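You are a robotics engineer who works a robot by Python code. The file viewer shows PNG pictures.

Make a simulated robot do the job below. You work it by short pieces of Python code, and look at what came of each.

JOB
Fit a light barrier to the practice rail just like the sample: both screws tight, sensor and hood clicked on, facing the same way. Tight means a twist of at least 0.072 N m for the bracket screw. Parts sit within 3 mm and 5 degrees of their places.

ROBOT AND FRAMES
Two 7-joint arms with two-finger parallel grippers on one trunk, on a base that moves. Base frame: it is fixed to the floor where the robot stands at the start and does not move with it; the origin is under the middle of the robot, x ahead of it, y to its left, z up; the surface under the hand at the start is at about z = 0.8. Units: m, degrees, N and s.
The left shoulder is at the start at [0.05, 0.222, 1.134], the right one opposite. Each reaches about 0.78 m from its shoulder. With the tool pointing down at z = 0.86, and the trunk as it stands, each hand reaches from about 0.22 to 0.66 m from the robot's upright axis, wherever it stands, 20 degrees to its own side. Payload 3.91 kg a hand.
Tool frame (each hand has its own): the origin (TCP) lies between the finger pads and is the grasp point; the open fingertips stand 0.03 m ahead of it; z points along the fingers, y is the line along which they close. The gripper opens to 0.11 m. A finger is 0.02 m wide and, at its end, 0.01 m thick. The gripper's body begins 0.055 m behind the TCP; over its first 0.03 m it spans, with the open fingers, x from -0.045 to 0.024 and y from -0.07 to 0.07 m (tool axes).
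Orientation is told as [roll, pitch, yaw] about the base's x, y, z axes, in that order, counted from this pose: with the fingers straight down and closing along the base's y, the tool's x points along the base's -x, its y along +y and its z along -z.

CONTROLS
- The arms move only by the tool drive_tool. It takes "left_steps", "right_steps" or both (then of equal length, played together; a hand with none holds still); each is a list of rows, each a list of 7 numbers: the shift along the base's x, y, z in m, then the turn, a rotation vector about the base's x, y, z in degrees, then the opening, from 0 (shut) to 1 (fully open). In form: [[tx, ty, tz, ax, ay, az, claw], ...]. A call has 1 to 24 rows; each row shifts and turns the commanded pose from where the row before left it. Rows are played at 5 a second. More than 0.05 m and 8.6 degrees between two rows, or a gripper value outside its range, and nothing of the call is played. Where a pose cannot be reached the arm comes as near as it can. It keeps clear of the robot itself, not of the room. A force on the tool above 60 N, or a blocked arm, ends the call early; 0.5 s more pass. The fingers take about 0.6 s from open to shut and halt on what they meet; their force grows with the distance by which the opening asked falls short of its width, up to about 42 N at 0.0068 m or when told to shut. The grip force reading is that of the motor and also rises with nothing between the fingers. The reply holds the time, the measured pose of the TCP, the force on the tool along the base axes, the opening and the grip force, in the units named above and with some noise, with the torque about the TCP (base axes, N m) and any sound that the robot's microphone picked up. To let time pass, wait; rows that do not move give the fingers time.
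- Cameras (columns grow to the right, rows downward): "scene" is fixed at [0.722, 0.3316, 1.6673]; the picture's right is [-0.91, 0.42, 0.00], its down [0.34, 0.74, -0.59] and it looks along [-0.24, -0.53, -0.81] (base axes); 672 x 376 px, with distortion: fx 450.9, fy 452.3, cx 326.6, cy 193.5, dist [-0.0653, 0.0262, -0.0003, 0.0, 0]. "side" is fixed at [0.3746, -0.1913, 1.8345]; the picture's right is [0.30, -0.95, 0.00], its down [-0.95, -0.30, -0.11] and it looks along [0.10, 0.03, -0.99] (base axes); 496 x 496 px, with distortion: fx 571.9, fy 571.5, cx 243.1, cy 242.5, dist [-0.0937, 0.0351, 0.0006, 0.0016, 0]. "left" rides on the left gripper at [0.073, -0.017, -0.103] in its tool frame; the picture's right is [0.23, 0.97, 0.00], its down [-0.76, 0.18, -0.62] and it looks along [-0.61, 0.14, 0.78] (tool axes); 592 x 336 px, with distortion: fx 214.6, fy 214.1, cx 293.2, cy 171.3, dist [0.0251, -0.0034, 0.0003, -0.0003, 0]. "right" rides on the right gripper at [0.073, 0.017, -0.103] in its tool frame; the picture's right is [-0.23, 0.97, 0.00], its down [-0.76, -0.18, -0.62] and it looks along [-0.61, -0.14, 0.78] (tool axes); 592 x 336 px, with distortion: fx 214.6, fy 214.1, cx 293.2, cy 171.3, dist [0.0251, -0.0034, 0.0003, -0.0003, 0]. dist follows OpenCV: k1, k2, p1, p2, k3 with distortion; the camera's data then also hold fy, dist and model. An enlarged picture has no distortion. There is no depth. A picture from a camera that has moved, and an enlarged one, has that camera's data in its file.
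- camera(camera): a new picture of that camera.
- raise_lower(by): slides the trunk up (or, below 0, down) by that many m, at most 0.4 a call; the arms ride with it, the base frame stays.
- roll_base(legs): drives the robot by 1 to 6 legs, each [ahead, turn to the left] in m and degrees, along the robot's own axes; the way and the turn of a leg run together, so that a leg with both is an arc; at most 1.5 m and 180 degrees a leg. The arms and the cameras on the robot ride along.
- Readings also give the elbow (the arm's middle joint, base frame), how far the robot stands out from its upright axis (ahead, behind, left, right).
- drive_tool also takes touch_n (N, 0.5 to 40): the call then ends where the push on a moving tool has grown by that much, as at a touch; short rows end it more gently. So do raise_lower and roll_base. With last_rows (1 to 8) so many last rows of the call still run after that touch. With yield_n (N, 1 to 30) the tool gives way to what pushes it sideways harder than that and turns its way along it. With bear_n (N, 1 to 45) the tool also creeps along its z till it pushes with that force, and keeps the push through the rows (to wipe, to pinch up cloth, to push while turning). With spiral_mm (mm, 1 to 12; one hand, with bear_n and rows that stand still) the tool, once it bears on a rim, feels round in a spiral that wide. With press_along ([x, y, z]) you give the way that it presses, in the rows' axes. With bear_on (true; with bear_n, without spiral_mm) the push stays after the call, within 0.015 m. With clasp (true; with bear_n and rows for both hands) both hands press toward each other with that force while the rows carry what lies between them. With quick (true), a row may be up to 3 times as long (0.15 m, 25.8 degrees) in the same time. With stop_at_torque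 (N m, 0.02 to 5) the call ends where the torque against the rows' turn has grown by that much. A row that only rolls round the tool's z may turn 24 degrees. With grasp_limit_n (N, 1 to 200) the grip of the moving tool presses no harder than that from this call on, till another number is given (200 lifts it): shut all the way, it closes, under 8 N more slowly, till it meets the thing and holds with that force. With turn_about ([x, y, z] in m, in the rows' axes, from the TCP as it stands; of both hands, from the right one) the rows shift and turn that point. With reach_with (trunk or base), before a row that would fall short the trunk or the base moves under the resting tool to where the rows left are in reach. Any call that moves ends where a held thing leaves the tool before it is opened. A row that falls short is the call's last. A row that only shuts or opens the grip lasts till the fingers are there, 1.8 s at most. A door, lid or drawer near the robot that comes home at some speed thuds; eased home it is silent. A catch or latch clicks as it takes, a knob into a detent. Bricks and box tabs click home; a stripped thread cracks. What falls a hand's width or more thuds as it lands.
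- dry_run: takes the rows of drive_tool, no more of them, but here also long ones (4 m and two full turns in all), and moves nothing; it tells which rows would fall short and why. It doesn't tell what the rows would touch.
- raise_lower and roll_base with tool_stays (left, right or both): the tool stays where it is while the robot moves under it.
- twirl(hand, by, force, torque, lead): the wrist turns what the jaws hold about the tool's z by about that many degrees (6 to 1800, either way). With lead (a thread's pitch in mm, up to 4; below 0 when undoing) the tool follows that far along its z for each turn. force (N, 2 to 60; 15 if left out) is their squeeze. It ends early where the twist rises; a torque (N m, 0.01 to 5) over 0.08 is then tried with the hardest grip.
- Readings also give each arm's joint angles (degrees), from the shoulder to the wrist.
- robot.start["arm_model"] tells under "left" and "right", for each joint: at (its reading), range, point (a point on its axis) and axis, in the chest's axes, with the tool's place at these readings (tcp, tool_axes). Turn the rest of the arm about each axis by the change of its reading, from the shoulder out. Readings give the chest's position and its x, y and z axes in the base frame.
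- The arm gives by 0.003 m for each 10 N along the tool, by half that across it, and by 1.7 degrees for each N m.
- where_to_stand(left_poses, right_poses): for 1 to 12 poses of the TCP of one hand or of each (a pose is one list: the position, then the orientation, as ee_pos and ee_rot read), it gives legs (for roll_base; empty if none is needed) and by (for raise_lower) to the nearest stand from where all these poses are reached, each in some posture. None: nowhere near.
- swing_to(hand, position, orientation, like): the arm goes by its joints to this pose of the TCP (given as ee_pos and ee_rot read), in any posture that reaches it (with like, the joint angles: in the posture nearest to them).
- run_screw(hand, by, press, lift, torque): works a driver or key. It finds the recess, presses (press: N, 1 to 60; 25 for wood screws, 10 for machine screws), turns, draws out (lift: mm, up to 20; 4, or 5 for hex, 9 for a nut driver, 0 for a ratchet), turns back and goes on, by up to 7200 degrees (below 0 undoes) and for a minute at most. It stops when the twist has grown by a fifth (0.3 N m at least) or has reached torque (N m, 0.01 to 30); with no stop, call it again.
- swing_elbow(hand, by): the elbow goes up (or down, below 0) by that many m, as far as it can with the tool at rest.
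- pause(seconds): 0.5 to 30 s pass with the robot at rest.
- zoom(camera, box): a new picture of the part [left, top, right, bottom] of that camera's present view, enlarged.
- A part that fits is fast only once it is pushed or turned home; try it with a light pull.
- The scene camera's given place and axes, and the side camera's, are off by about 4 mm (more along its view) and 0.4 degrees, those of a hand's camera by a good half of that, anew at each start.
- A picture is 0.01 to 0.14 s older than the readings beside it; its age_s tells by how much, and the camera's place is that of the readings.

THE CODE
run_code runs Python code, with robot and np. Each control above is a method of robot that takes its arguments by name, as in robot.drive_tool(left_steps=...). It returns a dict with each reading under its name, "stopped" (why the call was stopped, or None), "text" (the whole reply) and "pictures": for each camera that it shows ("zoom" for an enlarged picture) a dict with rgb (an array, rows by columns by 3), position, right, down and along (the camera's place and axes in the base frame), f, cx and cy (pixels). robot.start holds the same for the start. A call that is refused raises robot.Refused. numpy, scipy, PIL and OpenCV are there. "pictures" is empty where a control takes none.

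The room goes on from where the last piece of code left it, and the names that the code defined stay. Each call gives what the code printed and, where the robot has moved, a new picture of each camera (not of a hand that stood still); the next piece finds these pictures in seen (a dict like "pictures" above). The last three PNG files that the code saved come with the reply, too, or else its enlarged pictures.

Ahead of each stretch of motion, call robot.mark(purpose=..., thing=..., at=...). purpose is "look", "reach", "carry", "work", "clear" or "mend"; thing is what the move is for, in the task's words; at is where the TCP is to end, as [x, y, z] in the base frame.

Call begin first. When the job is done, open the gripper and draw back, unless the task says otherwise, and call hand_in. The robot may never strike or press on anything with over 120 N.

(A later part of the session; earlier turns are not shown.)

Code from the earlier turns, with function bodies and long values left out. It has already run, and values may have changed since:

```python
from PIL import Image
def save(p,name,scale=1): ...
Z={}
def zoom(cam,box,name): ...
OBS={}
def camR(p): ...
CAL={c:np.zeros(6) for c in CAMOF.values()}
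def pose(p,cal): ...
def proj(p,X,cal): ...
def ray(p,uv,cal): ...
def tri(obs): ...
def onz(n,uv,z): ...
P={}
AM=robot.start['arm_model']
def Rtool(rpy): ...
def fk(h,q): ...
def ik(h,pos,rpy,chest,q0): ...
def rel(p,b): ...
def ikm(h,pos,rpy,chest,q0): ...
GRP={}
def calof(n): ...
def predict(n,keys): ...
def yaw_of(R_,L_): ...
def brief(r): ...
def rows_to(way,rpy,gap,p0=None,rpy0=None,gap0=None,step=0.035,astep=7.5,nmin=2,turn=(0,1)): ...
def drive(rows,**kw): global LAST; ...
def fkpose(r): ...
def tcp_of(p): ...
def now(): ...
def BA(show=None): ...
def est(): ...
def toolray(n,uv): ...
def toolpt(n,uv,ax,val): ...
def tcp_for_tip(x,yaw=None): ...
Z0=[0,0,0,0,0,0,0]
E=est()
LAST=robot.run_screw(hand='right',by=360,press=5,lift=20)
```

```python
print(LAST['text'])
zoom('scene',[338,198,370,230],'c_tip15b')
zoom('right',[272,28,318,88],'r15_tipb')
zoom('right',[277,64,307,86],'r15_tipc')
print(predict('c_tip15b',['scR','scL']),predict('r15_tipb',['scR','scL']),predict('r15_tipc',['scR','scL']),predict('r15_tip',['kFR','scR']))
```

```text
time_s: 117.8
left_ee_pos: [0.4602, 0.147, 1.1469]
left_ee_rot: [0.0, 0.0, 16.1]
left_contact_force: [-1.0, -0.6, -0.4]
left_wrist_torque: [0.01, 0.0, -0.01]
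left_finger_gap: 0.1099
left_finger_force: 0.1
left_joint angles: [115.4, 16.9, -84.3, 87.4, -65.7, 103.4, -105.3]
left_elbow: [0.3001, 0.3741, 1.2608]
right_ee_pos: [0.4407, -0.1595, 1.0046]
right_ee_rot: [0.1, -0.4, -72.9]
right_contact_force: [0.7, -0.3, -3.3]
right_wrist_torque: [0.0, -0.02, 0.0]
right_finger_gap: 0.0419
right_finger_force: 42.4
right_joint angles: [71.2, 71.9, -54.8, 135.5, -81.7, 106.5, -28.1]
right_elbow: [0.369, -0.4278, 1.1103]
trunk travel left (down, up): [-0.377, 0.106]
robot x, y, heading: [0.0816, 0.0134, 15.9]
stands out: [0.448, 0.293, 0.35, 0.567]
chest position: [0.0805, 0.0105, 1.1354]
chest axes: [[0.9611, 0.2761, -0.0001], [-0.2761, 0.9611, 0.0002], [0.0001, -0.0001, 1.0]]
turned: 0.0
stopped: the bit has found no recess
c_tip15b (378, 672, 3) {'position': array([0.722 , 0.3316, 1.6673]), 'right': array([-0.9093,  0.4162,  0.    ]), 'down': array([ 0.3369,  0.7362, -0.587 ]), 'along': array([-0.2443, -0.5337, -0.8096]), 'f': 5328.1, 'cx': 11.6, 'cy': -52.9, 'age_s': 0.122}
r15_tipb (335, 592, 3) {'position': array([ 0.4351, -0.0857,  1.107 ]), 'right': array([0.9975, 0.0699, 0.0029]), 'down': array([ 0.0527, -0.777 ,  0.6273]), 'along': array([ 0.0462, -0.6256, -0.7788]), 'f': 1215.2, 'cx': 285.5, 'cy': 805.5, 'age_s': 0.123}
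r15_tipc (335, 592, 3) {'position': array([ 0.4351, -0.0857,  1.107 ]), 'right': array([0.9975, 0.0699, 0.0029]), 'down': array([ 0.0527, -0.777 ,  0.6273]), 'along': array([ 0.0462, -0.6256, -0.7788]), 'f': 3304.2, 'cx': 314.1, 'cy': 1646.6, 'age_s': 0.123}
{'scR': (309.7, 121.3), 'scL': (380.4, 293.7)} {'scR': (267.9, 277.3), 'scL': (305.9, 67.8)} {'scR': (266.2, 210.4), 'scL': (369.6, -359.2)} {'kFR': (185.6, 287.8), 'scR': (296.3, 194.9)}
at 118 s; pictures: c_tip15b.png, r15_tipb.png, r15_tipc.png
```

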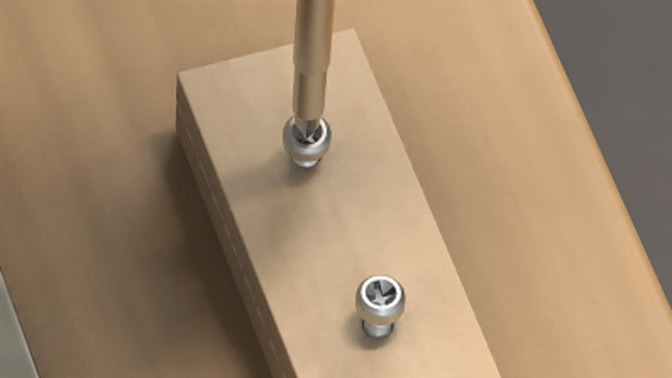

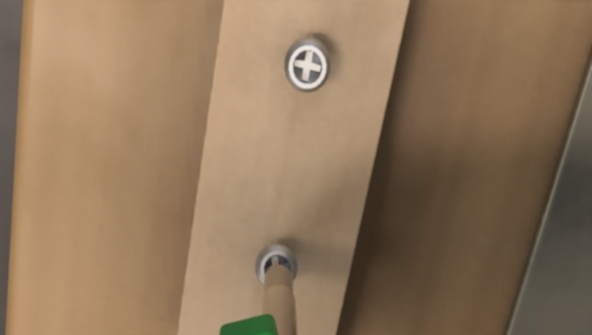

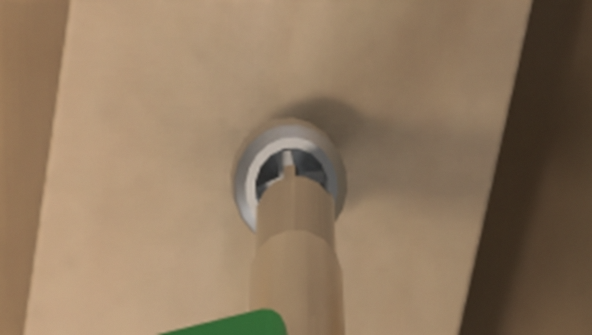

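```python
OBS['r15_tip']=dict(kBR=(187,289))
OBS['r15_tipb']=dict(scL=(307.5,67.3))
OBS['r15_tipc']=dict(h15=(290,187))
OBS['c_tip15b']=dict(h15=(307.3,132),scL=(381,293))
print(predict('r15_tip',['kFR','kBR']))
OBS['r15_tip']=dict(kFR=(187,289))
BA(['h15','scR'])
TIP=np.array([0.0023,-0.0014,0.1753])
E=est(); print('tip',E[0]+Rtool(E[1])@TIP)
t,Rt2=tcp_of(Z['r15_tip']); t=t+camR(Z['r15_tip'])@GRP['r15'][:3]; print('tip',t+Rt2@TIP, proj(Z['c_tip15b'],t+Rt2@TIP,CAL['scene']))
im=Image.fromarray(Z['c_tip15b']['rgb'][30:190,250:370]).resize((480,640),Image.LANCZOS)
im2=Image.fromarray(Z['c_tip14']['rgb'][105:207,289:366]).resize((480,640),Image.LANCZOS)
W=Image.new('RGB',(960,640));W.paste(im,(0,0));W.paste(im2,(480,0));W.save('cmp.png')
```

```text
{'kFR': (185.6, 287.8), 'kBR': (358.7, 322.7)}
side [-0.2 -1.9 -4.1] [-0.02  0.15 -0.1 ] [1.4 1.2 1.8]
scene [ 0.9  1.8 11.4] [ 0.15 -0.26 -0.07] [1.3 1.6 1.7]
left [0.4 2.  0.4] [ 0.06 -0.14  0.14] [0.8 1.1 1.4]
right [-0.8 -0.6  0.8] [-0.28  0.18  0.14] [0.5 1.  1.3]
l [-0.1  0.7  0.1] [-0.02  0.02 -0.03]
l2 [-0.2 -0.2 -0. ] [ 0.02 -0.03  0.03]
l3 [ 0.3 -0.2 -0.1] [0.01 0.01 0.01]
r [ 0.6 -0.2 -0.2] [0.02 0.02 0.01]
r12 [ 0.2  0.  -0.1] [0.   0.   0.01]
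r13 [-0.5  0.7  0.1] [-0.02 -0.   -0.02]
r15 [-0.2 -0.2  0.3] [ 0. -0.  0.]
r2 [-0.7 -0.2 -0.6] [-0.01  0.01 -0.01]
r3 [ 0.2 -0.   0.4] [ 0.01 -0.02  0.01]
r4 [0.5 0.2 0.3] [-0.01  0.    0.01]
r6 [ 0.4 -0.2 -0.4] [ 0.01  0.01 -0.  ]
r9 [-0.6 -0.1  0.2] [-0.01 -0.   -0.  ]
h15 [ 0.4394 -0.1611  0.8297] [0.4 0.5 1.7]
scR [ 0.438  -0.163   0.8298] [0.4 0.4 1.7]
r2_sens {'oFR': [1.3, 2.5]}
c_ed4 {'bar1': [1.9, 0.3]}
tip [ 0.4389 -0.16    0.8293]
tip [ 0.4392 -0.1606  0.8292] [309.531  135.0975]
at 118 s; pictures: cmp.png
```

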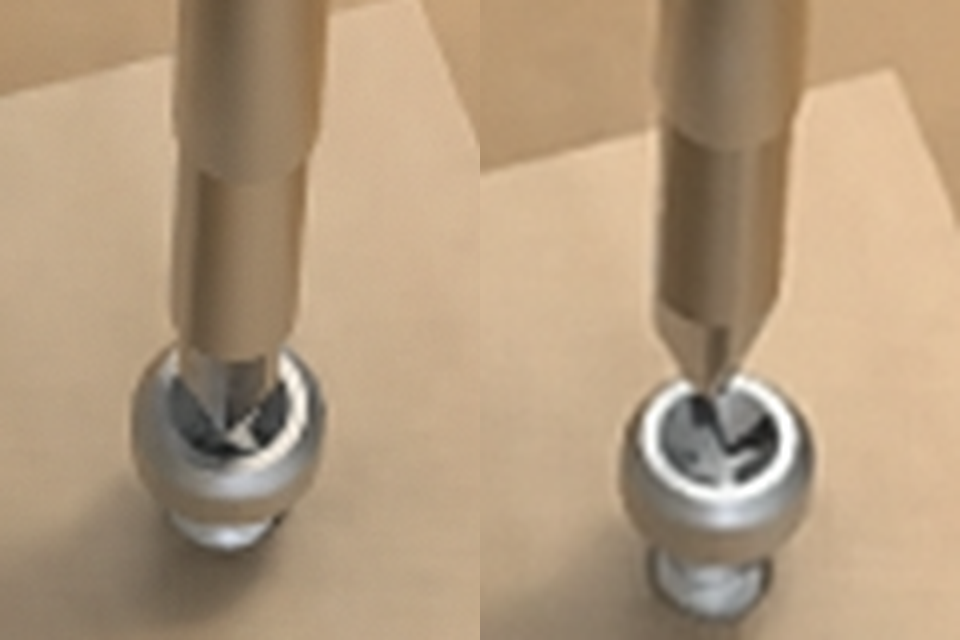

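```python
robot.mark(purpose='mend',thing='first screw',at=[0.4394,-0.163,1.002])
drive([[-0.0013,-0.0022,0,0,0,0,0],[0,0,-0.001,0,0,0,0],[0,0,-0.001,0,0,0,0],[0,0,-0.0005,0,0,0,0],Z0,Z0,Z0],touch_n=5)
print(est())
zoom('scene',[338,198,370,230],'c_tip16')
zoom('right',[277,64,307,86],'r16_tip')
```

```text
t 119.4 pos [0.4388, -0.1625, 1.0017] rot [-0.1, -0.4, -72.9] F [0.1, -0.3, -2.3] T [-0.03, -0.02, -0.01] gap 0.0419 grip 42.2 q [70.7, 72.4, -54.9, 135.9, -82.0, 106.0, -28.3] stopped None
  > right_mean force: [-0.03, -0.15, -1.98]
  > right joints allow a turn about the tool's z of: [200.0, -140.0]
(array([ 0.439 , -0.1623,  1.0016]), array([ -0.0656,  -0.3202, -72.7281]))
c_tip16 (378, 672, 3) {'position': array([0.722 , 0.3316, 1.6673]), 'right': array([-0.9093,  0.4162,  0.    ]), 'down': array([ 0.3369,  0.7362, -0.587 ]), 'along': array([-0.2443, -0.5337, -0.8096]), 'f': 5328.1, 'cx': 11.6, 'cy': -52.9, 'age_s': 0.129}
r16_tip (335, 592, 3) {'position': array([ 0.4333, -0.0866,  1.1032]), 'right': array([0.9973, 0.0732, 0.0005]), 'down': array([ 0.0566, -0.7763,  0.6279]), 'along': array([ 0.0464, -0.6261, -0.7784]), 'f': 3304.2, 'cx': 314.1, 'cy': 1646.6, 'age_s': 0.13}
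at 119 s; pictures: scene, side, c_tip16.png, r16_tip.png
```

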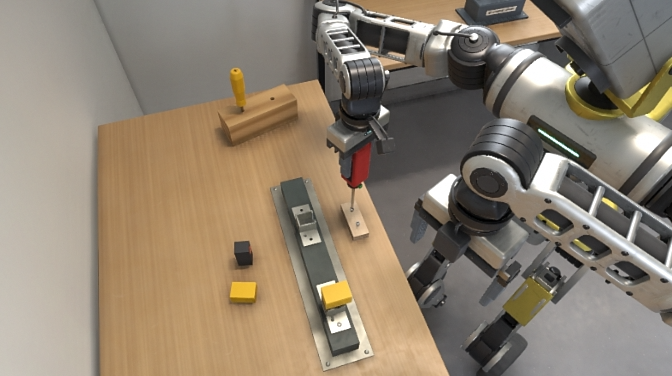

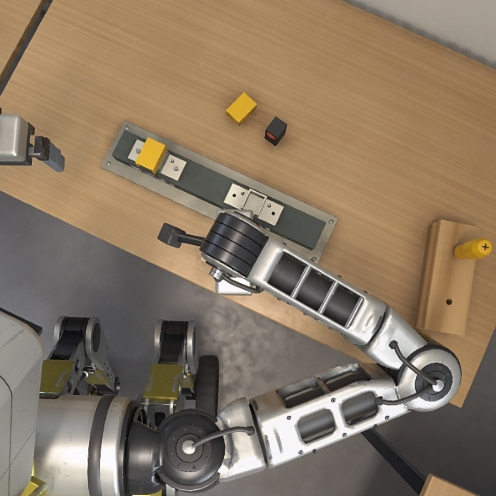

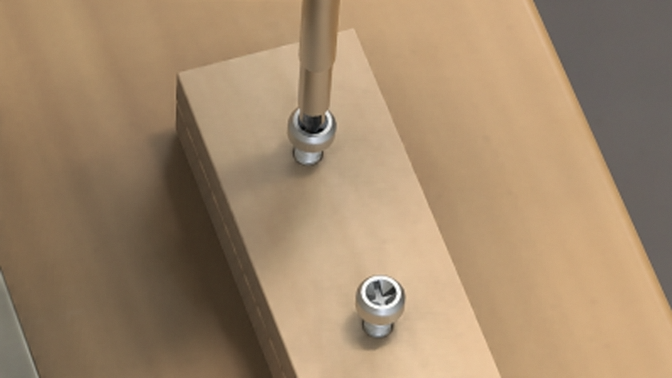

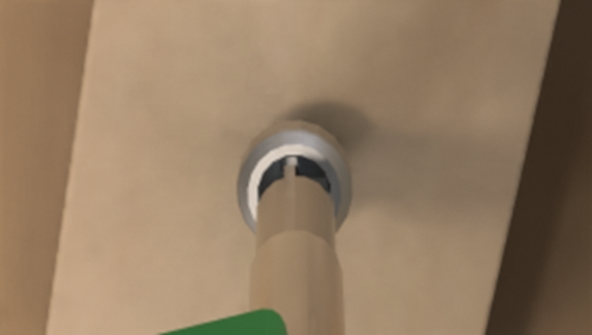

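```python
robot.mark(purpose='carry',thing='first screw',at=[0.546,-0.196,1.025])
drive([[0,0,0.003,0,0,0,0],[0,0,0.006,0,0,0,0],[0,0,0.008,0,0,0,0],[0,0,0.008,0,0,0,0],[0,0,0.005,0,0,0,0]])
print(est())
zoom('scene',[330,185,378,228],'c_tip17')
zoom('right',[277,60,307,86],'r17_tip')
```

```text
t 120.9 pos [0.4407, -0.162, 1.0314] rot [-0.1, -0.2, -72.9] F [0.7, -0.4, -3.3] T [0.0, 0.03, -0.02] gap 0.0419 grip 41.5 q [74.9, 70.5, -52.2, 133.8, -77.0, 110.6, -27.2] stopped None
  > right joints allow a turn about the tool's z of: [200.0, -140.0]
(array([ 0.4407, -0.1622,  1.0315]), array([ -0.078 ,  -0.3191, -72.8068]))
c_tip17 (378, 672, 3) {'position': array([0.722 , 0.3316, 1.6673]), 'right': array([-0.9093,  0.4162,  0.    ]), 'down': array([ 0.3369,  0.7362, -0.587 ]), 'along': array([-0.2443, -0.5337, -0.8096]), 'f': 3964.1, 'cx': 94.6, 'cy': 74.7, 'age_s': 0.119}
r17_tip (335, 592, 3) {'position': array([ 0.4349, -0.086 ,  1.1332]), 'right': array([ 0.9976,  0.0698, -0.0006]), 'down': array([ 0.0547, -0.7759,  0.6285]), 'along': array([ 0.0434, -0.627 , -0.7779]), 'f': 2791.8, 'cx': 311.3, 'cy': 1443.1, 'age_s': 0.12}
at 121 s; pictures: scene, right, side, c_tip17.png, r17_tip.png
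```

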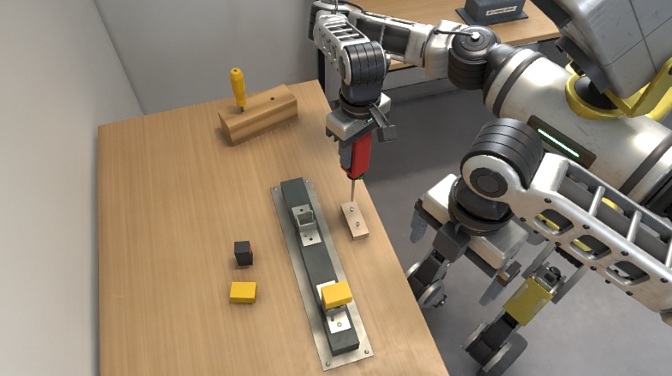

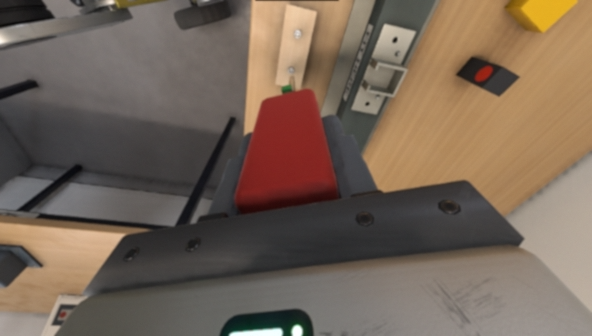

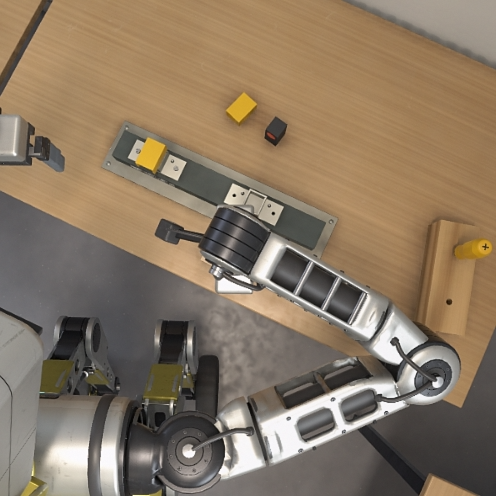

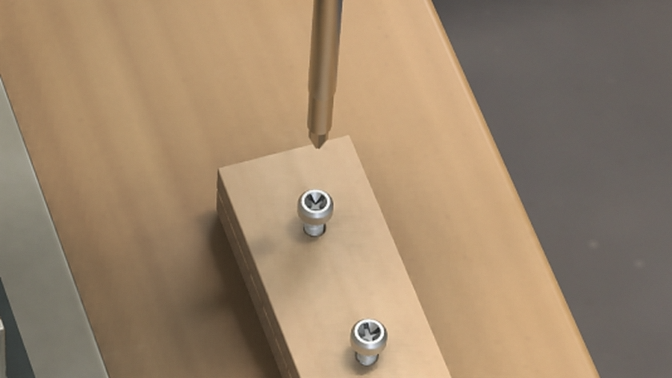

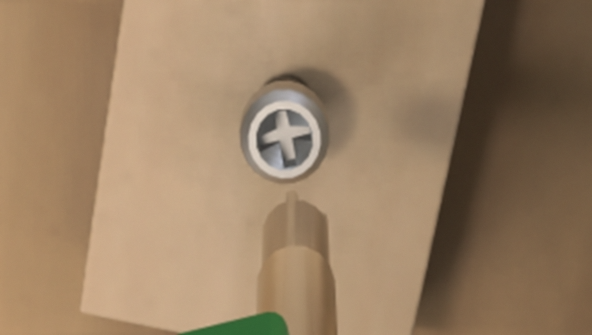

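```python
a=zoom('right',[280,62,304,84],'r17_b')['rgb']
b=zoom('scene',[342,192,364,216],'c_tip17b')['rgb']
c=zoom('right',[286,24,310,46],'r17_c')['rgb']
def crop(a,box,s):
    return Image.fromarray(a).crop(box).resize(((box[2]-box[0])*s,(box[3]-box[1])*s),Image.BICUBIC)
from PIL import ImageOps
ims=[crop(a,(216,40,376,335),3),crop(b,(256,70,416,365),3),crop(c,(216,20,376,315),3)]
W=Image.new('RGB',(1440,885))
for i,im in enumerate(ims): W.paste(ImageOps.autocontrast(im,preserve_tone=True),(480*i,0))
W.save('cmp.png')
```

```text
r17_b (335, 592, 3) {'position': array([ 0.4349, -0.086 ,  1.1332]), 'right': array([ 0.9976,  0.0698, -0.0006]), 'down': array([ 0.0547, -0.7759,  0.6285]), 'along': array([ 0.0434, -0.627 , -0.7779]), 'f': 3304.2, 'cx': 314.1, 'cy': 1676.7, 'age_s': 0.12}
c_tip17b (378, 672, 3) {'position': array([0.722 , 0.3316, 1.6673]), 'right': array([-0.9093,  0.4162,  0.    ]), 'down': array([ 0.3369,  0.7362, -0.587 ]), 'along': array([-0.2443, -0.5337, -0.8096]), 'f': 6718.9, 'cx': -57.7, 'cy': 32.5, 'age_s': 0.119}
r17_c (335, 592, 3) {'position': array([ 0.4349, -0.086 ,  1.1332]), 'right': array([ 0.9976,  0.0698, -0.0006]), 'down': array([ 0.0547, -0.7759,  0.6285]), 'along': array([ 0.0434, -0.627 , -0.7779]), 'f': 3341.7, 'cx': 221.7, 'cy': 2276.3, 'age_s': 0.12}
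at 121 s; pictures: c_tip17b.png, r17_c.png, cmp.png
```

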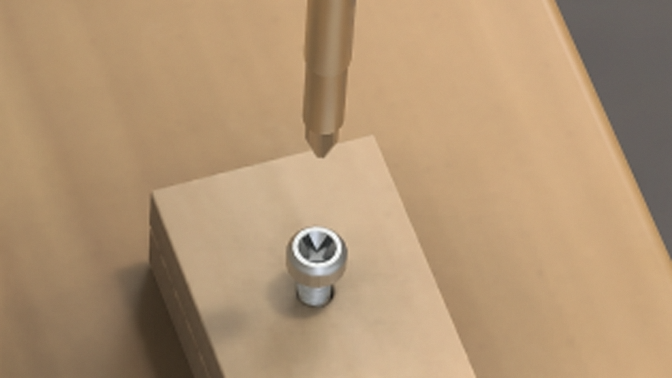

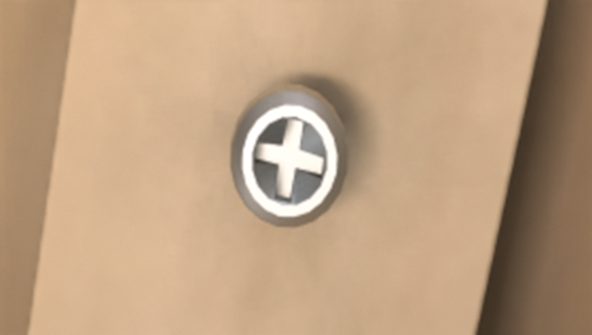

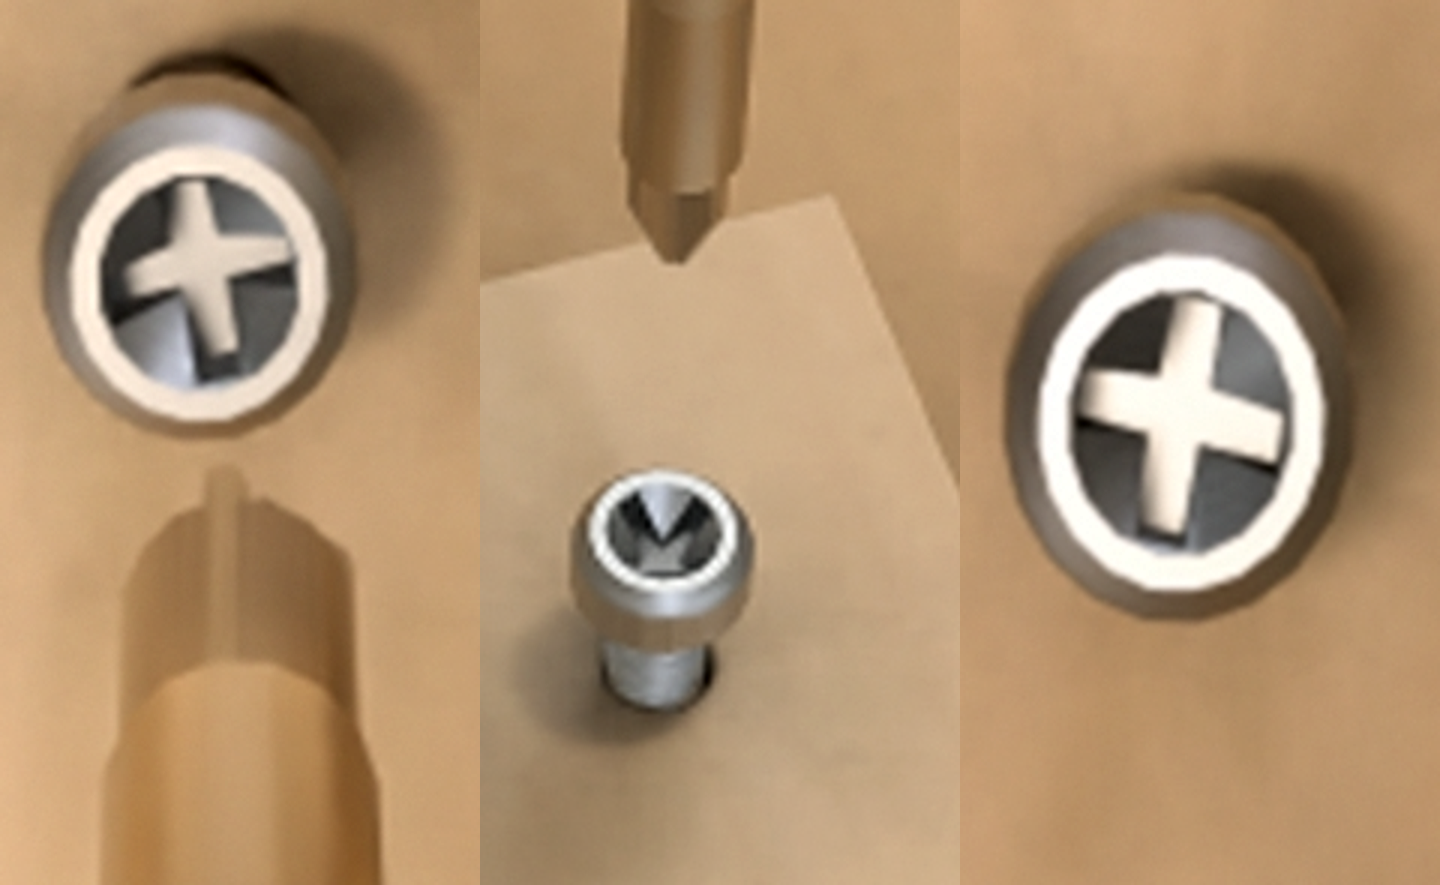

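```python
robot.mark(purpose='mend',thing='first screw',at=[0.439,-0.163,1.001])
drive([[0,-0.0007,-0.006,0,0,0,0],[0,0,-0.009,0,0,0,0],[0,0,-0.007,0,0,0,0],[0,0,-0.004,0,0,0,0],[0,0,-0.002,0,0,0,0]])
print(est())
zoom('scene',[338,198,370,230],'c_tip18')
drive([Z0]*6,bear_n=6)
print(est())
zoom('scene',[338,198,370,230],'c_tip19')
zoom('right',[277,64,307,86],'r19_tip')
```

```text
t 122.1 pos [0.4394, -0.1625, 1.0036] rot [-0.1, -0.2, -72.9] F [0.5, 0.0, -3.3] T [0.01, 0.01, 0.04] gap 0.0419 grip 42.0 q [70.4, 72.7, -54.1, 135.8, -81.7, 106.3, -28.7] stopped None
  > right joints allow a turn about the tool's z of: [200.0, -140.0]
(array([ 0.4393, -0.1634,  1.0036]), array([ -0.0575,  -0.2612, -72.8063]))
c_tip18 (378, 672, 3) {'position': array([0.722 , 0.3316, 1.6673]), 'right': array([-0.9093,  0.4162,  0.    ]), 'down': array([ 0.3369,  0.7362, -0.587 ]), 'along': array([-0.2443, -0.5337, -0.8096]), 'f': 5328.1, 'cx': 11.6, 'cy': -52.9, 'age_s': 0.108}
t 123.5 pos [0.4391, -0.1636, 1.0013] rot [0.0, -0.2, -72.9] F [-0.6, -0.3, 2.5] T [0.02, 0.03, 0.04] gap 0.0419 grip 42.3 q [70.0, 72.7, -54.2, 135.8, -82.2, 106.0, -28.8] stopped None
  > right_mean force: [-0.04, -0.16, 1.91]
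  > right joints allow a turn about the tool's z of: [200.0, -140.0]
(array([ 0.4396, -0.1638,  1.0011]), array([  0.0287,  -0.278 , -72.7861]))
c_tip19 (378, 672, 3) {'position': array([0.722 , 0.3316, 1.6673]), 'right': array([-0.9093,  0.4162,  0.    ]), 'down': array([ 0.3369,  0.7362, -0.587 ]), 'along': array([-0.2443, -0.5337, -0.8096]), 'f': 5328.1, 'cx': 11.6, 'cy': -52.9, 'age_s': 0.111}
r19_tip (335, 592, 3) {'position': array([ 0.434 , -0.0886,  1.1019]), 'right': array([0.9975, 0.0713, 0.001 ]), 'down': array([ 0.055 , -0.7774,  0.6267]), 'along': array([ 0.0455, -0.625 , -0.7793]), 'f': 3304.2, 'cx': 314.1, 'cy': 1646.6, 'age_s': 0.126}
at 124 s; pictures: scene, right, side, c_tip18.png, c_tip19.png, r19_tip.png
```

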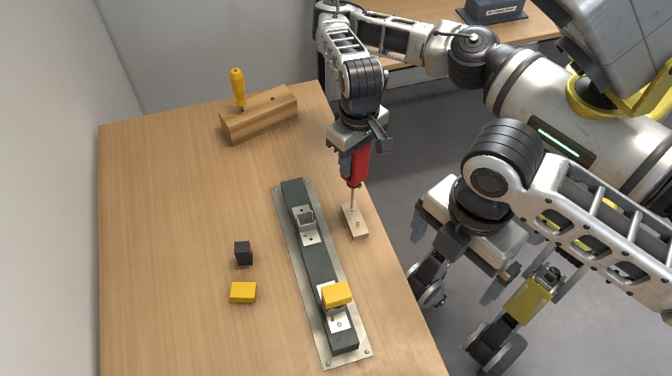

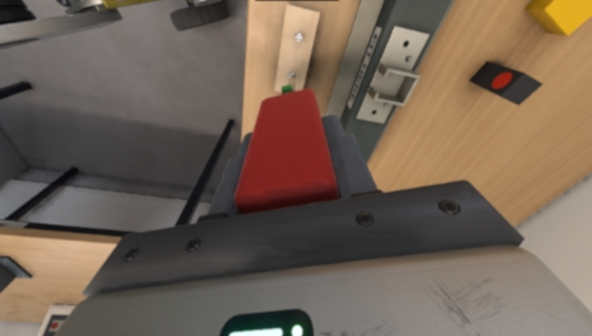

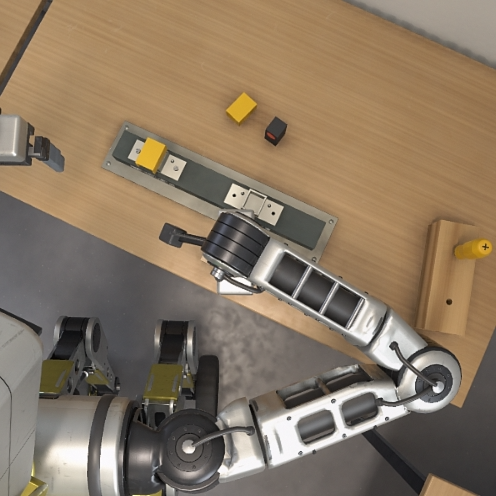

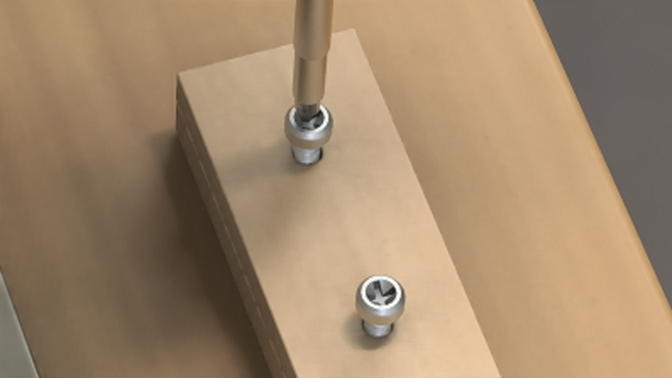

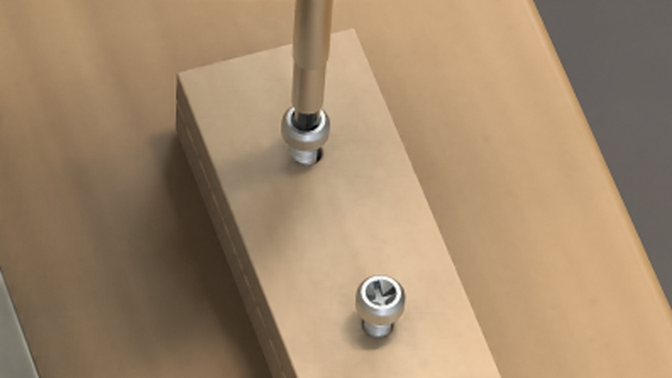

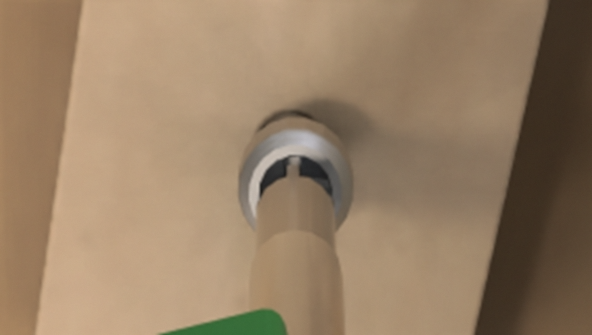

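```python
robot.mark(purpose='carry',thing='first screw',at=[0.546,-0.196,1.025])
drive([[-0.0007,0.0003,0.001,0,0,0,0],[-0.0002,0,0.0015,0,0,0,0],[0,0,0.0015,0,0,0,0],[0,0,0.0015,0,0,0,0],[0,0,0.0015,0,0,0,0]])
print(est())
zoom('scene',[338,198,370,230],'c_tip20')
zoom('right',[277,64,307,86],'r20_tip')
```

```text
t 125.2 pos [0.4383, -0.1653, 1.0065] rot [-0.1, -0.2, -72.9] F [-0.1, 0.0, -2.9] T [0.0, 0.02, 0.02] gap 0.0419 grip 41.8 q [70.7, 72.7, -53.6, 135.6, -81.1, 106.8, -28.7] stopped None
  > right joints allow a turn about the tool's z of: [200.0, -140.0]
(array([ 0.4391, -0.1651,  1.0066]), array([ -0.0849,  -0.2592, -72.8038]))
c_tip20 (378, 672, 3) {'position': array([0.722 , 0.3316, 1.6673]), 'right': array([-0.9093,  0.4162,  0.    ]), 'down': array([ 0.3369,  0.7362, -0.587 ]), 'along': array([-0.2443, -0.5337, -0.8096]), 'f': 5328.1, 'cx': 11.6, 'cy': -52.9, 'age_s': 0.122}
r20_tip (335, 592, 3) {'position': array([ 0.4332, -0.0896,  1.108 ]), 'right': array([ 0.9974,  0.0714, -0.0012]), 'down': array([ 0.0564, -0.777 ,  0.6269]), 'along': array([ 0.0438, -0.6254, -0.7791]), 'f': 3304.2, 'cx': 314.1, 'cy': 1646.6, 'age_s': 0.122}
at 125 s; pictures: scene, right, side, c_tip20.png, r20_tip.png
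```

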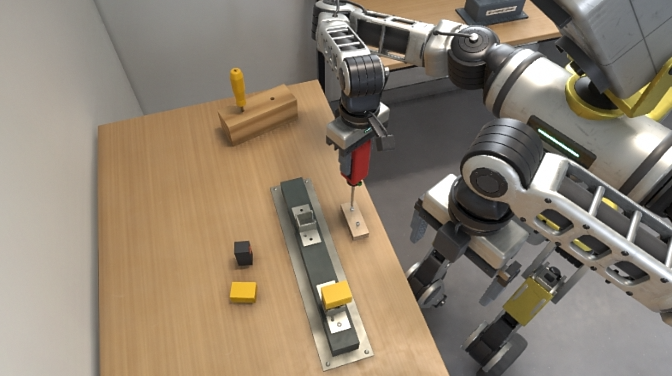

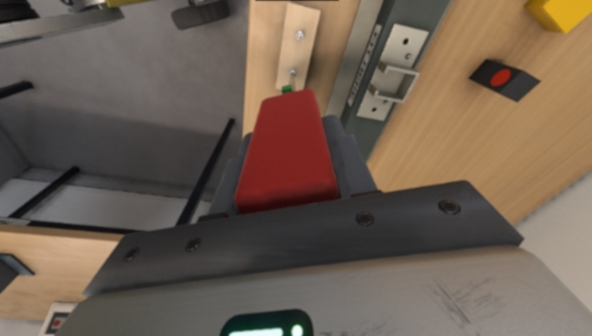

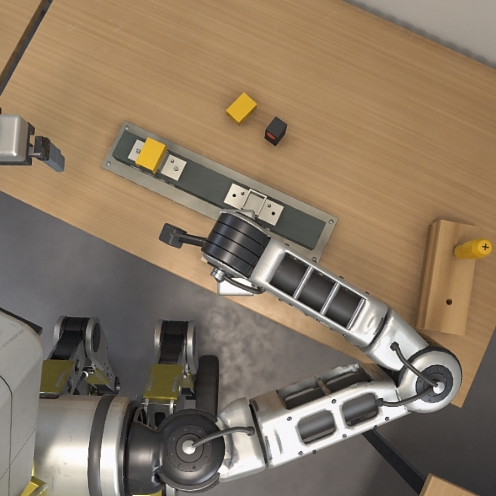

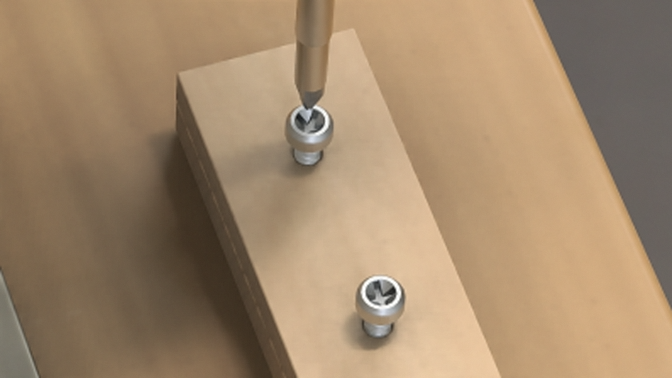

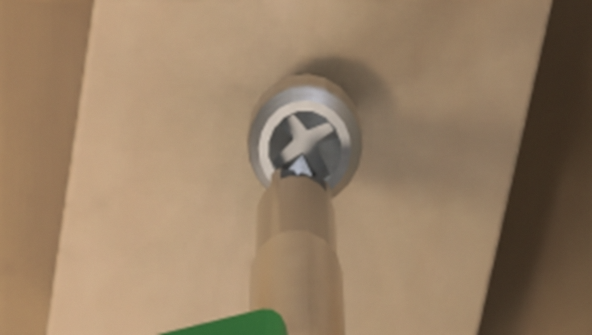

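```python
robot.mark(purpose='mend',thing='first screw',at=[0.4394,-0.1635,1.001])
drive([[0.0003,0.0016,-0.001,0,0,0,0],[0,0,-0.002,0,0,0,0],[0,0,-0.002,0,0,0,0],[0,0,-0.0012,0,0,0,0],Z0,Z0])
print(est())
zoom('scene',[338,198,370,230],'c_tip21')
drive([[0,0,0.0015,0,0,0,0],[0,0,0.0015,0,0,0,0]])
print(est())
zoom('scene',[338,198,370,230],'c_tip22')
zoom('right',[277,64,307,86],'r22_tip')
```

```text
t 126.5 pos [0.4372, -0.162, 1.0007] rot [0.0, -0.2, -72.9] F [1.1, -0.7, -1.5] T [-0.01, -0.02, 0.04] gap 0.0419 grip 42.4 q [70.1, 72.2, -54.1, 136.0, -82.1, 106.2, -28.1] stopped None
  > right_mean force: [0.18, 0.28, -0.25]
  > right joints allow a turn about the tool's z of: [200.0, -140.0]
(array([ 0.4381, -0.1617,  1.0016]), array([  0.0148,  -0.2997, -72.815 ]))
c_tip21 (378, 672, 3) {'position': array([0.722 , 0.3316, 1.6673]), 'right': array([-0.9093,  0.4162,  0.    ]), 'down': array([ 0.3369,  0.7362, -0.587 ]), 'along': array([-0.2443, -0.5337, -0.8096]), 'f': 5328.1, 'cx': 11.6, 'cy': -52.9, 'age_s': 0.127}
t 127.1 pos [0.4373, -0.1629, 1.0029] rot [-0.1, -0.2, -72.9] F [0.0, 0.5, -2.8] T [0.0, -0.02, 0.01] gap 0.0419 grip 41.8 q [70.2, 72.3, -54.0, 136.0, -81.8, 106.4, -28.2] stopped None
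  > right joints allow a turn about the tool's z of: [200.0, -140.0]
(array([ 0.438 , -0.1625,  1.0028]), array([ -0.0764,  -0.3316, -72.7678]))
c_tip22 (378, 672, 3) {'position': array([0.722 , 0.3316, 1.6673]), 'right': array([-0.9093,  0.4162,  0.    ]), 'down': array([ 0.3369,  0.7362, -0.587 ]), 'along': array([-0.2443, -0.5337, -0.8096]), 'f': 5328.1, 'cx': 11.6, 'cy': -52.9, 'age_s': 0.114}
r22_tip (335, 592, 3) {'position': array([ 0.4321, -0.0866,  1.1044]), 'right': array([0.9975, 0.0709, 0.    ]), 'down': array([ 0.0552, -0.7761,  0.6282]), 'along': array([ 0.0445, -0.6266, -0.7781]), 'f': 3304.2, 'cx': 314.1, 'cy': 1646.6, 'age_s': 0.114}
at 127 s; pictures: scene, right, side, c_tip21.png, c_tip22.png, r22_tip.png
```

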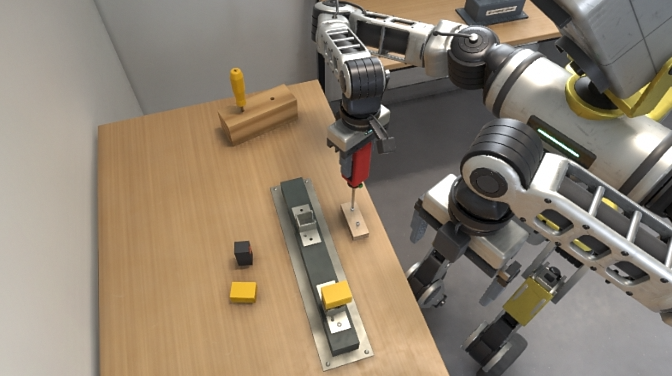

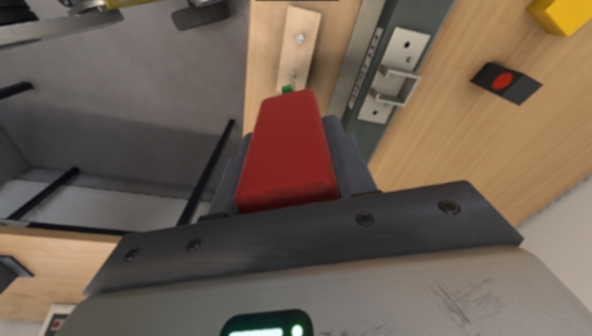

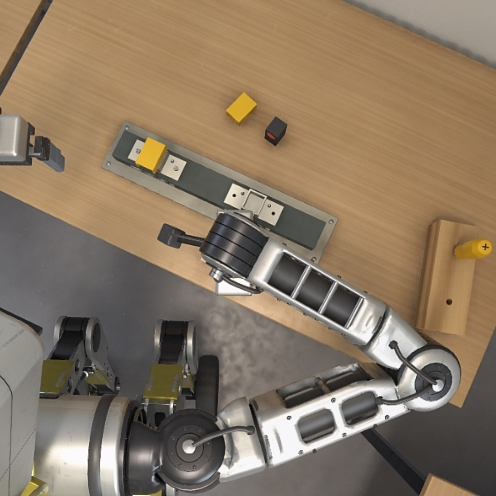

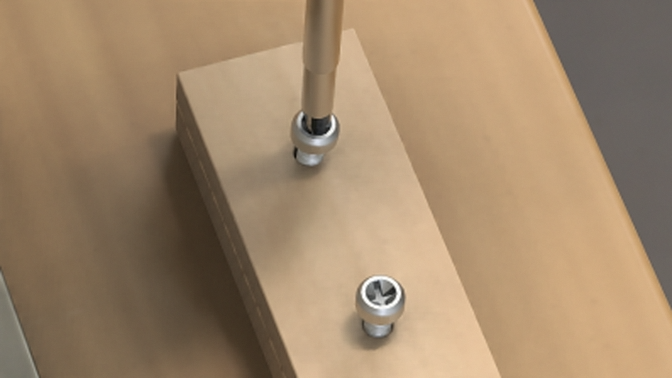

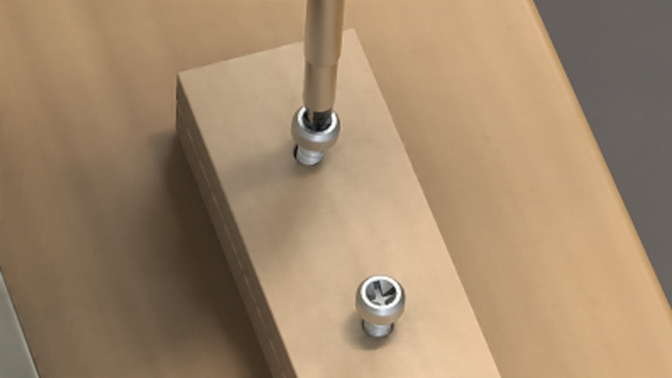

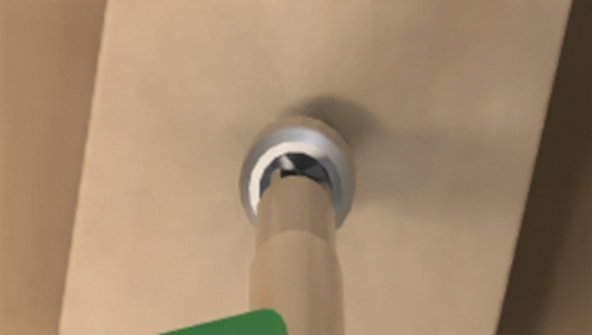

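```python
b=(0.18,0.02,-8)
q=np.array(AM['left']['at'])
for p in [[0.438,-0.163,0.854,0,0,83],[0.443,-0.123,0.854,0,0,83],[0.545,-0.195,0.885,0,0,173],[0.545,-0.195,0.885,0,0,-7],[0.554,-0.119,0.885,0,0,173],[0.554,-0.119,0.885,0,0,-7]]:
    pos,rpy=rel(p,b); q,e=ik('left',pos,rpy,np.array([0,0,1.134]),q); print(' ',p,np.round(q),round(e,1))
robot.mark(purpose='clear',thing='electric driver',at=[0.45,-0.385,1.04])
rows=rows_to([[0.438,-0.1625,1.045],[0.492,-0.247,1.04]],[0,0,34],0,p0=[0.438,-0.1625,1.003],rpy0=[0,-0.25,-72.8],astep=8.5,turn=(.1,1))
print(len(rows),robot.dry_run(right_steps=rows)['text'])
drive(rows)
robot.mark(purpose='reach',thing='first screw',at=[0.438,-0.163,0.855])
LAST=robot.roll_base(legs=[[0.10,-24]]); print(LAST['text'])
```

```text
[0.438, -0.163, 0.854, 0, 0, 83] [  85.  -14. -103.   90.  -95.   79.   16.] 0.0
  [0.443, -0.123, 0.854, 0, 0, 83] [  86.   -6. -104.   99.  -97.   78.   18.] 0.0
  [0.545, -0.195, 0.885, 0, 0, 173] [ 86. -17. -98.  64. -90.  83.  82.] 0.0
  [0.545, -0.195, 0.885, 0, 0, -7] [ 86. -17. -98.  64. -90.  82. -98.] 0.0
  [0.554, -0.119, 0.885, 0, 0, 173] [ 81.  -1. -90.  84. -99.  89.  86.] 0.0
  [0.554, -0.119, 0.885, 0, 0, -7] [ 84.  -1. -95.  84. -95.  85. -94.] 0.0
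16 every row is in reach
t 130.6 pos [0.494, -0.2459, 1.0393] rot [0.1, 0.0, 34.0] F [-0.2, 0.3, -3.3] T [-0.02, 0.0, 0.01] gap 0.0419 grip 41.2 q [69.7, 82.8, -48.6, 120.8, -81.0, 109.5, -159.2] stopped None
  > right joints allow a turn about the tool's z of: [330.0, -10.0]
time_s: 132.3
left_ee_pos: [0.58, -0.0131, 1.1443]
left_ee_rot: [0.0, 0.0, -7.8]
left_contact_force: [0.6, -0.3, 0.5]
left_wrist_torque: [0.01, -0.01, -0.04]
left_finger_gap: 0.1099
left_finger_force: 0.0
left_joint angles: [115.3, 16.9, -84.4, 87.6, -65.8, 103.3, -105.2]
left_elbow: [0.5281, 0.2618, 1.2632]
right_ee_pos: [0.4501, -0.3862, 1.0391]
right_ee_rot: [0.0, 0.0, 9.8]
right_contact_force: [-0.4, -1.0, -3.1]
right_wrist_torque: [-0.03, -0.01, 0.03]
right_finger_gap: 0.0419
right_finger_force: 41.9
right_joint angles: [69.7, 82.8, -48.5, 121.0, -80.9, 109.5, -158.9]
right_elbow: [0.2068, -0.5079, 1.1305]
trunk travel left (down, up): [-0.378, 0.105]
robot x, y, heading: [0.1806, 0.0213, -7.8]
stands out: [0.448, 0.293, 0.35, 0.58]
chest position: [0.1766, 0.0175, 1.1359]
chest axes: [[0.9906, -0.1366, 0.0], [0.1366, 0.9906, -0.0001], [0.0, 0.0002, 1.0]]
at 132 s; pictures: scene, right, left, side
```

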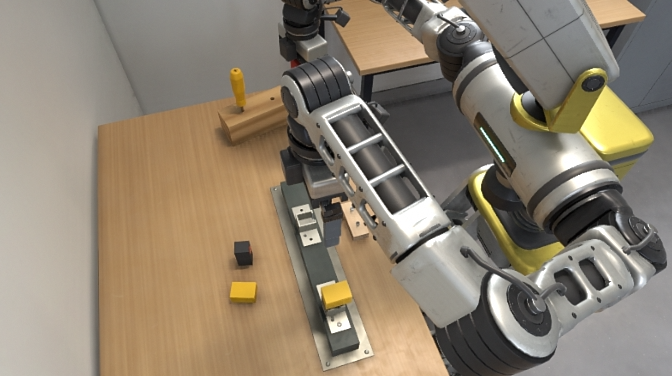

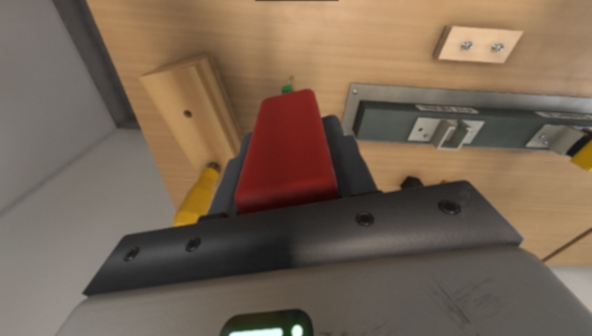

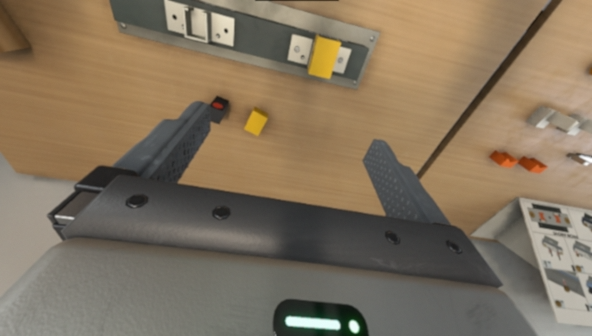

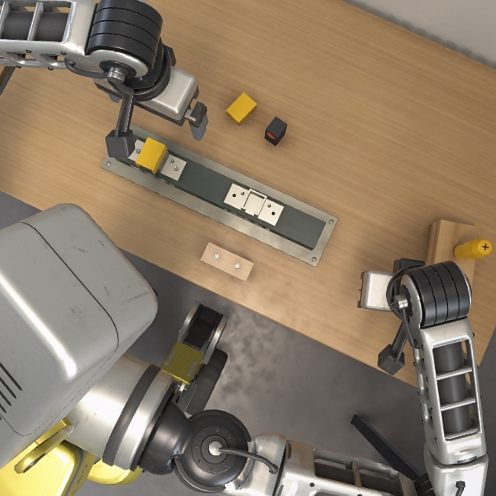

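```python
zoom('side',[187,222,267,302],'s_screws2')
zoom('right',[425,15,535,75],'r23_screws')
zoom('left',[155,0,250,54],'l5_br')
print(predict('s_screws2',['scR','scL','kFR','kBL']),predict('r23_screws',['scR','scL','kFR','kBL','kBR','kFL']),predict('l5_br',OBS['s_br2']))
```

```text
s_screws2 (496, 496, 3) {'position': array([ 0.3746, -0.1913,  1.8345]), 'right': array([ 0.3042, -0.9526,  0.    ]), 'down': array([-0.947 , -0.3024, -0.108 ]), 'along': array([ 0.1029,  0.0329, -0.9941]), 'f': 3537.1, 'cx': 348.0, 'cy': 126.9, 'age_s': 0.101}
r23_screws (335, 592, 3) {'position': array([ 0.3758, -0.3811,  1.141 ]), 'right': array([ 0.0568,  0.9984, -0.0004]), 'down': array([ 0.7804, -0.0442,  0.6238]), 'along': array([ 0.6228, -0.0358, -0.7816]), 'f': 1198.6, 'cx': -723.4, 'cy': 859.6, 'age_s': 0.127}
l5_br (335, 592, 3) {'position': array([ 0.5053, -0.0199,  1.2491]), 'right': array([-0.093 ,  0.9956, -0.0002]), 'down': array([0.7779, 0.0728, 0.6242]), 'along': array([ 0.6215,  0.0579, -0.7813]), 'f': 1342.8, 'cx': 854.6, 'cy': 1059.2, 'age_s': 0.104}
{'scR': (312.1, 272.1), 'scL': (185.8, 213.1), 'kFR': (363.8, 367.5), 'kBL': (135.8, 124.0)} {'scR': (245.6, 173.4), 'scL': (412.3, 187.0), 'kFR': (155.5, 65.2), 'kBL': (427.9, 268.3), 'kBR': (77.4, 239.6), 'kFL': (532.3, 98.3)} {'MsL': (444.5, 181.1), 'MsR': (130.8, 101.9), 'MFL': (494.6, 105.1), 'MBL': (487.8, 275.7), 'MBR': (90.1, 178.4), 'MFR': (70.5, -5.3), 'MtBL': (328.8, 255.8), 'MtBR': (191.7, 222.4)}
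at 132 s; pictures: s_screws2.png, r23_screws.png, l5_br.png
```

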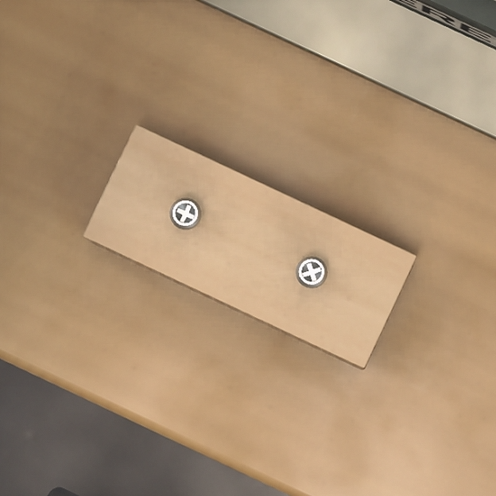

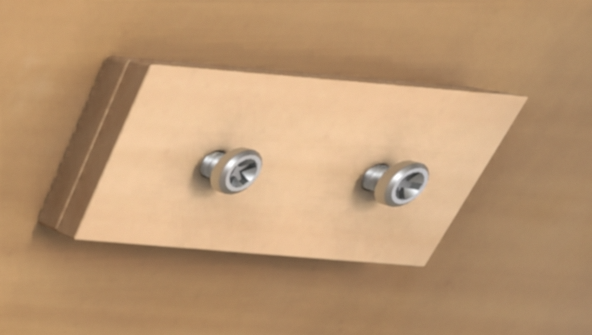

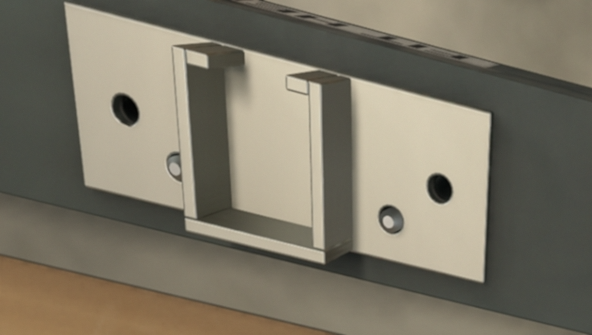

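```python
zoom('right',[395,97,495,154],'r23_br')
print(predict('r23_br',list(OBS['s_br2'])+['labTL','labTR','labBL','labBR','pR']))
rows=[[-0.137,-0.11,-0.24,0,0,91,.2],[0,0,-0.05,0,0,0,.2],[0,0,0.06,0,0,0,.1],[0.102,-0.072,0,0,0,90,.1],[0,0,-0.035,0,0,0,.1],[0,0,0,0,0,-90,.1],[0,0,0,0,0,-90,.1],[0,0,0.04,0,0,0,.1],[-0.107,0.032,0,0,0,90,.1],[0,0,-0.065,0,0,0,.1]]
print(robot.dry_run(left_steps=rows)['text'])
```

```text
r23_br (335, 592, 3) {'position': array([ 0.3758, -0.3811,  1.141 ]), 'right': array([ 0.0568,  0.9984, -0.0004]), 'down': array([ 0.7804, -0.0442,  0.6238]), 'along': array([ 0.6228, -0.0358, -0.7816]), 'f': 1264.0, 'cx': -585.4, 'cy': 435.2, 'age_s': 0.127}
{'MsL': (440.8, 212.2), 'MsR': (161.5, 194.4), 'MFL': (528.2, 150.5), 'MBL': (440.1, 275.4), 'MBR': (89.7, 254.7), 'MFR': (150.3, 125.4), 'MtBL': (377.9, 316.2), 'MtBR': (257.2, 309.0), 'labTL': (493.3, 98.9), 'labTR': (156.7, 75.2), 'labBL': (450.1, 70.8), 'labBR': (127.2, 48.5), 'pR': (197.1, 236.1)}
every row is in reach
at 132 s; pictures: scene, side, r23_br.png
```

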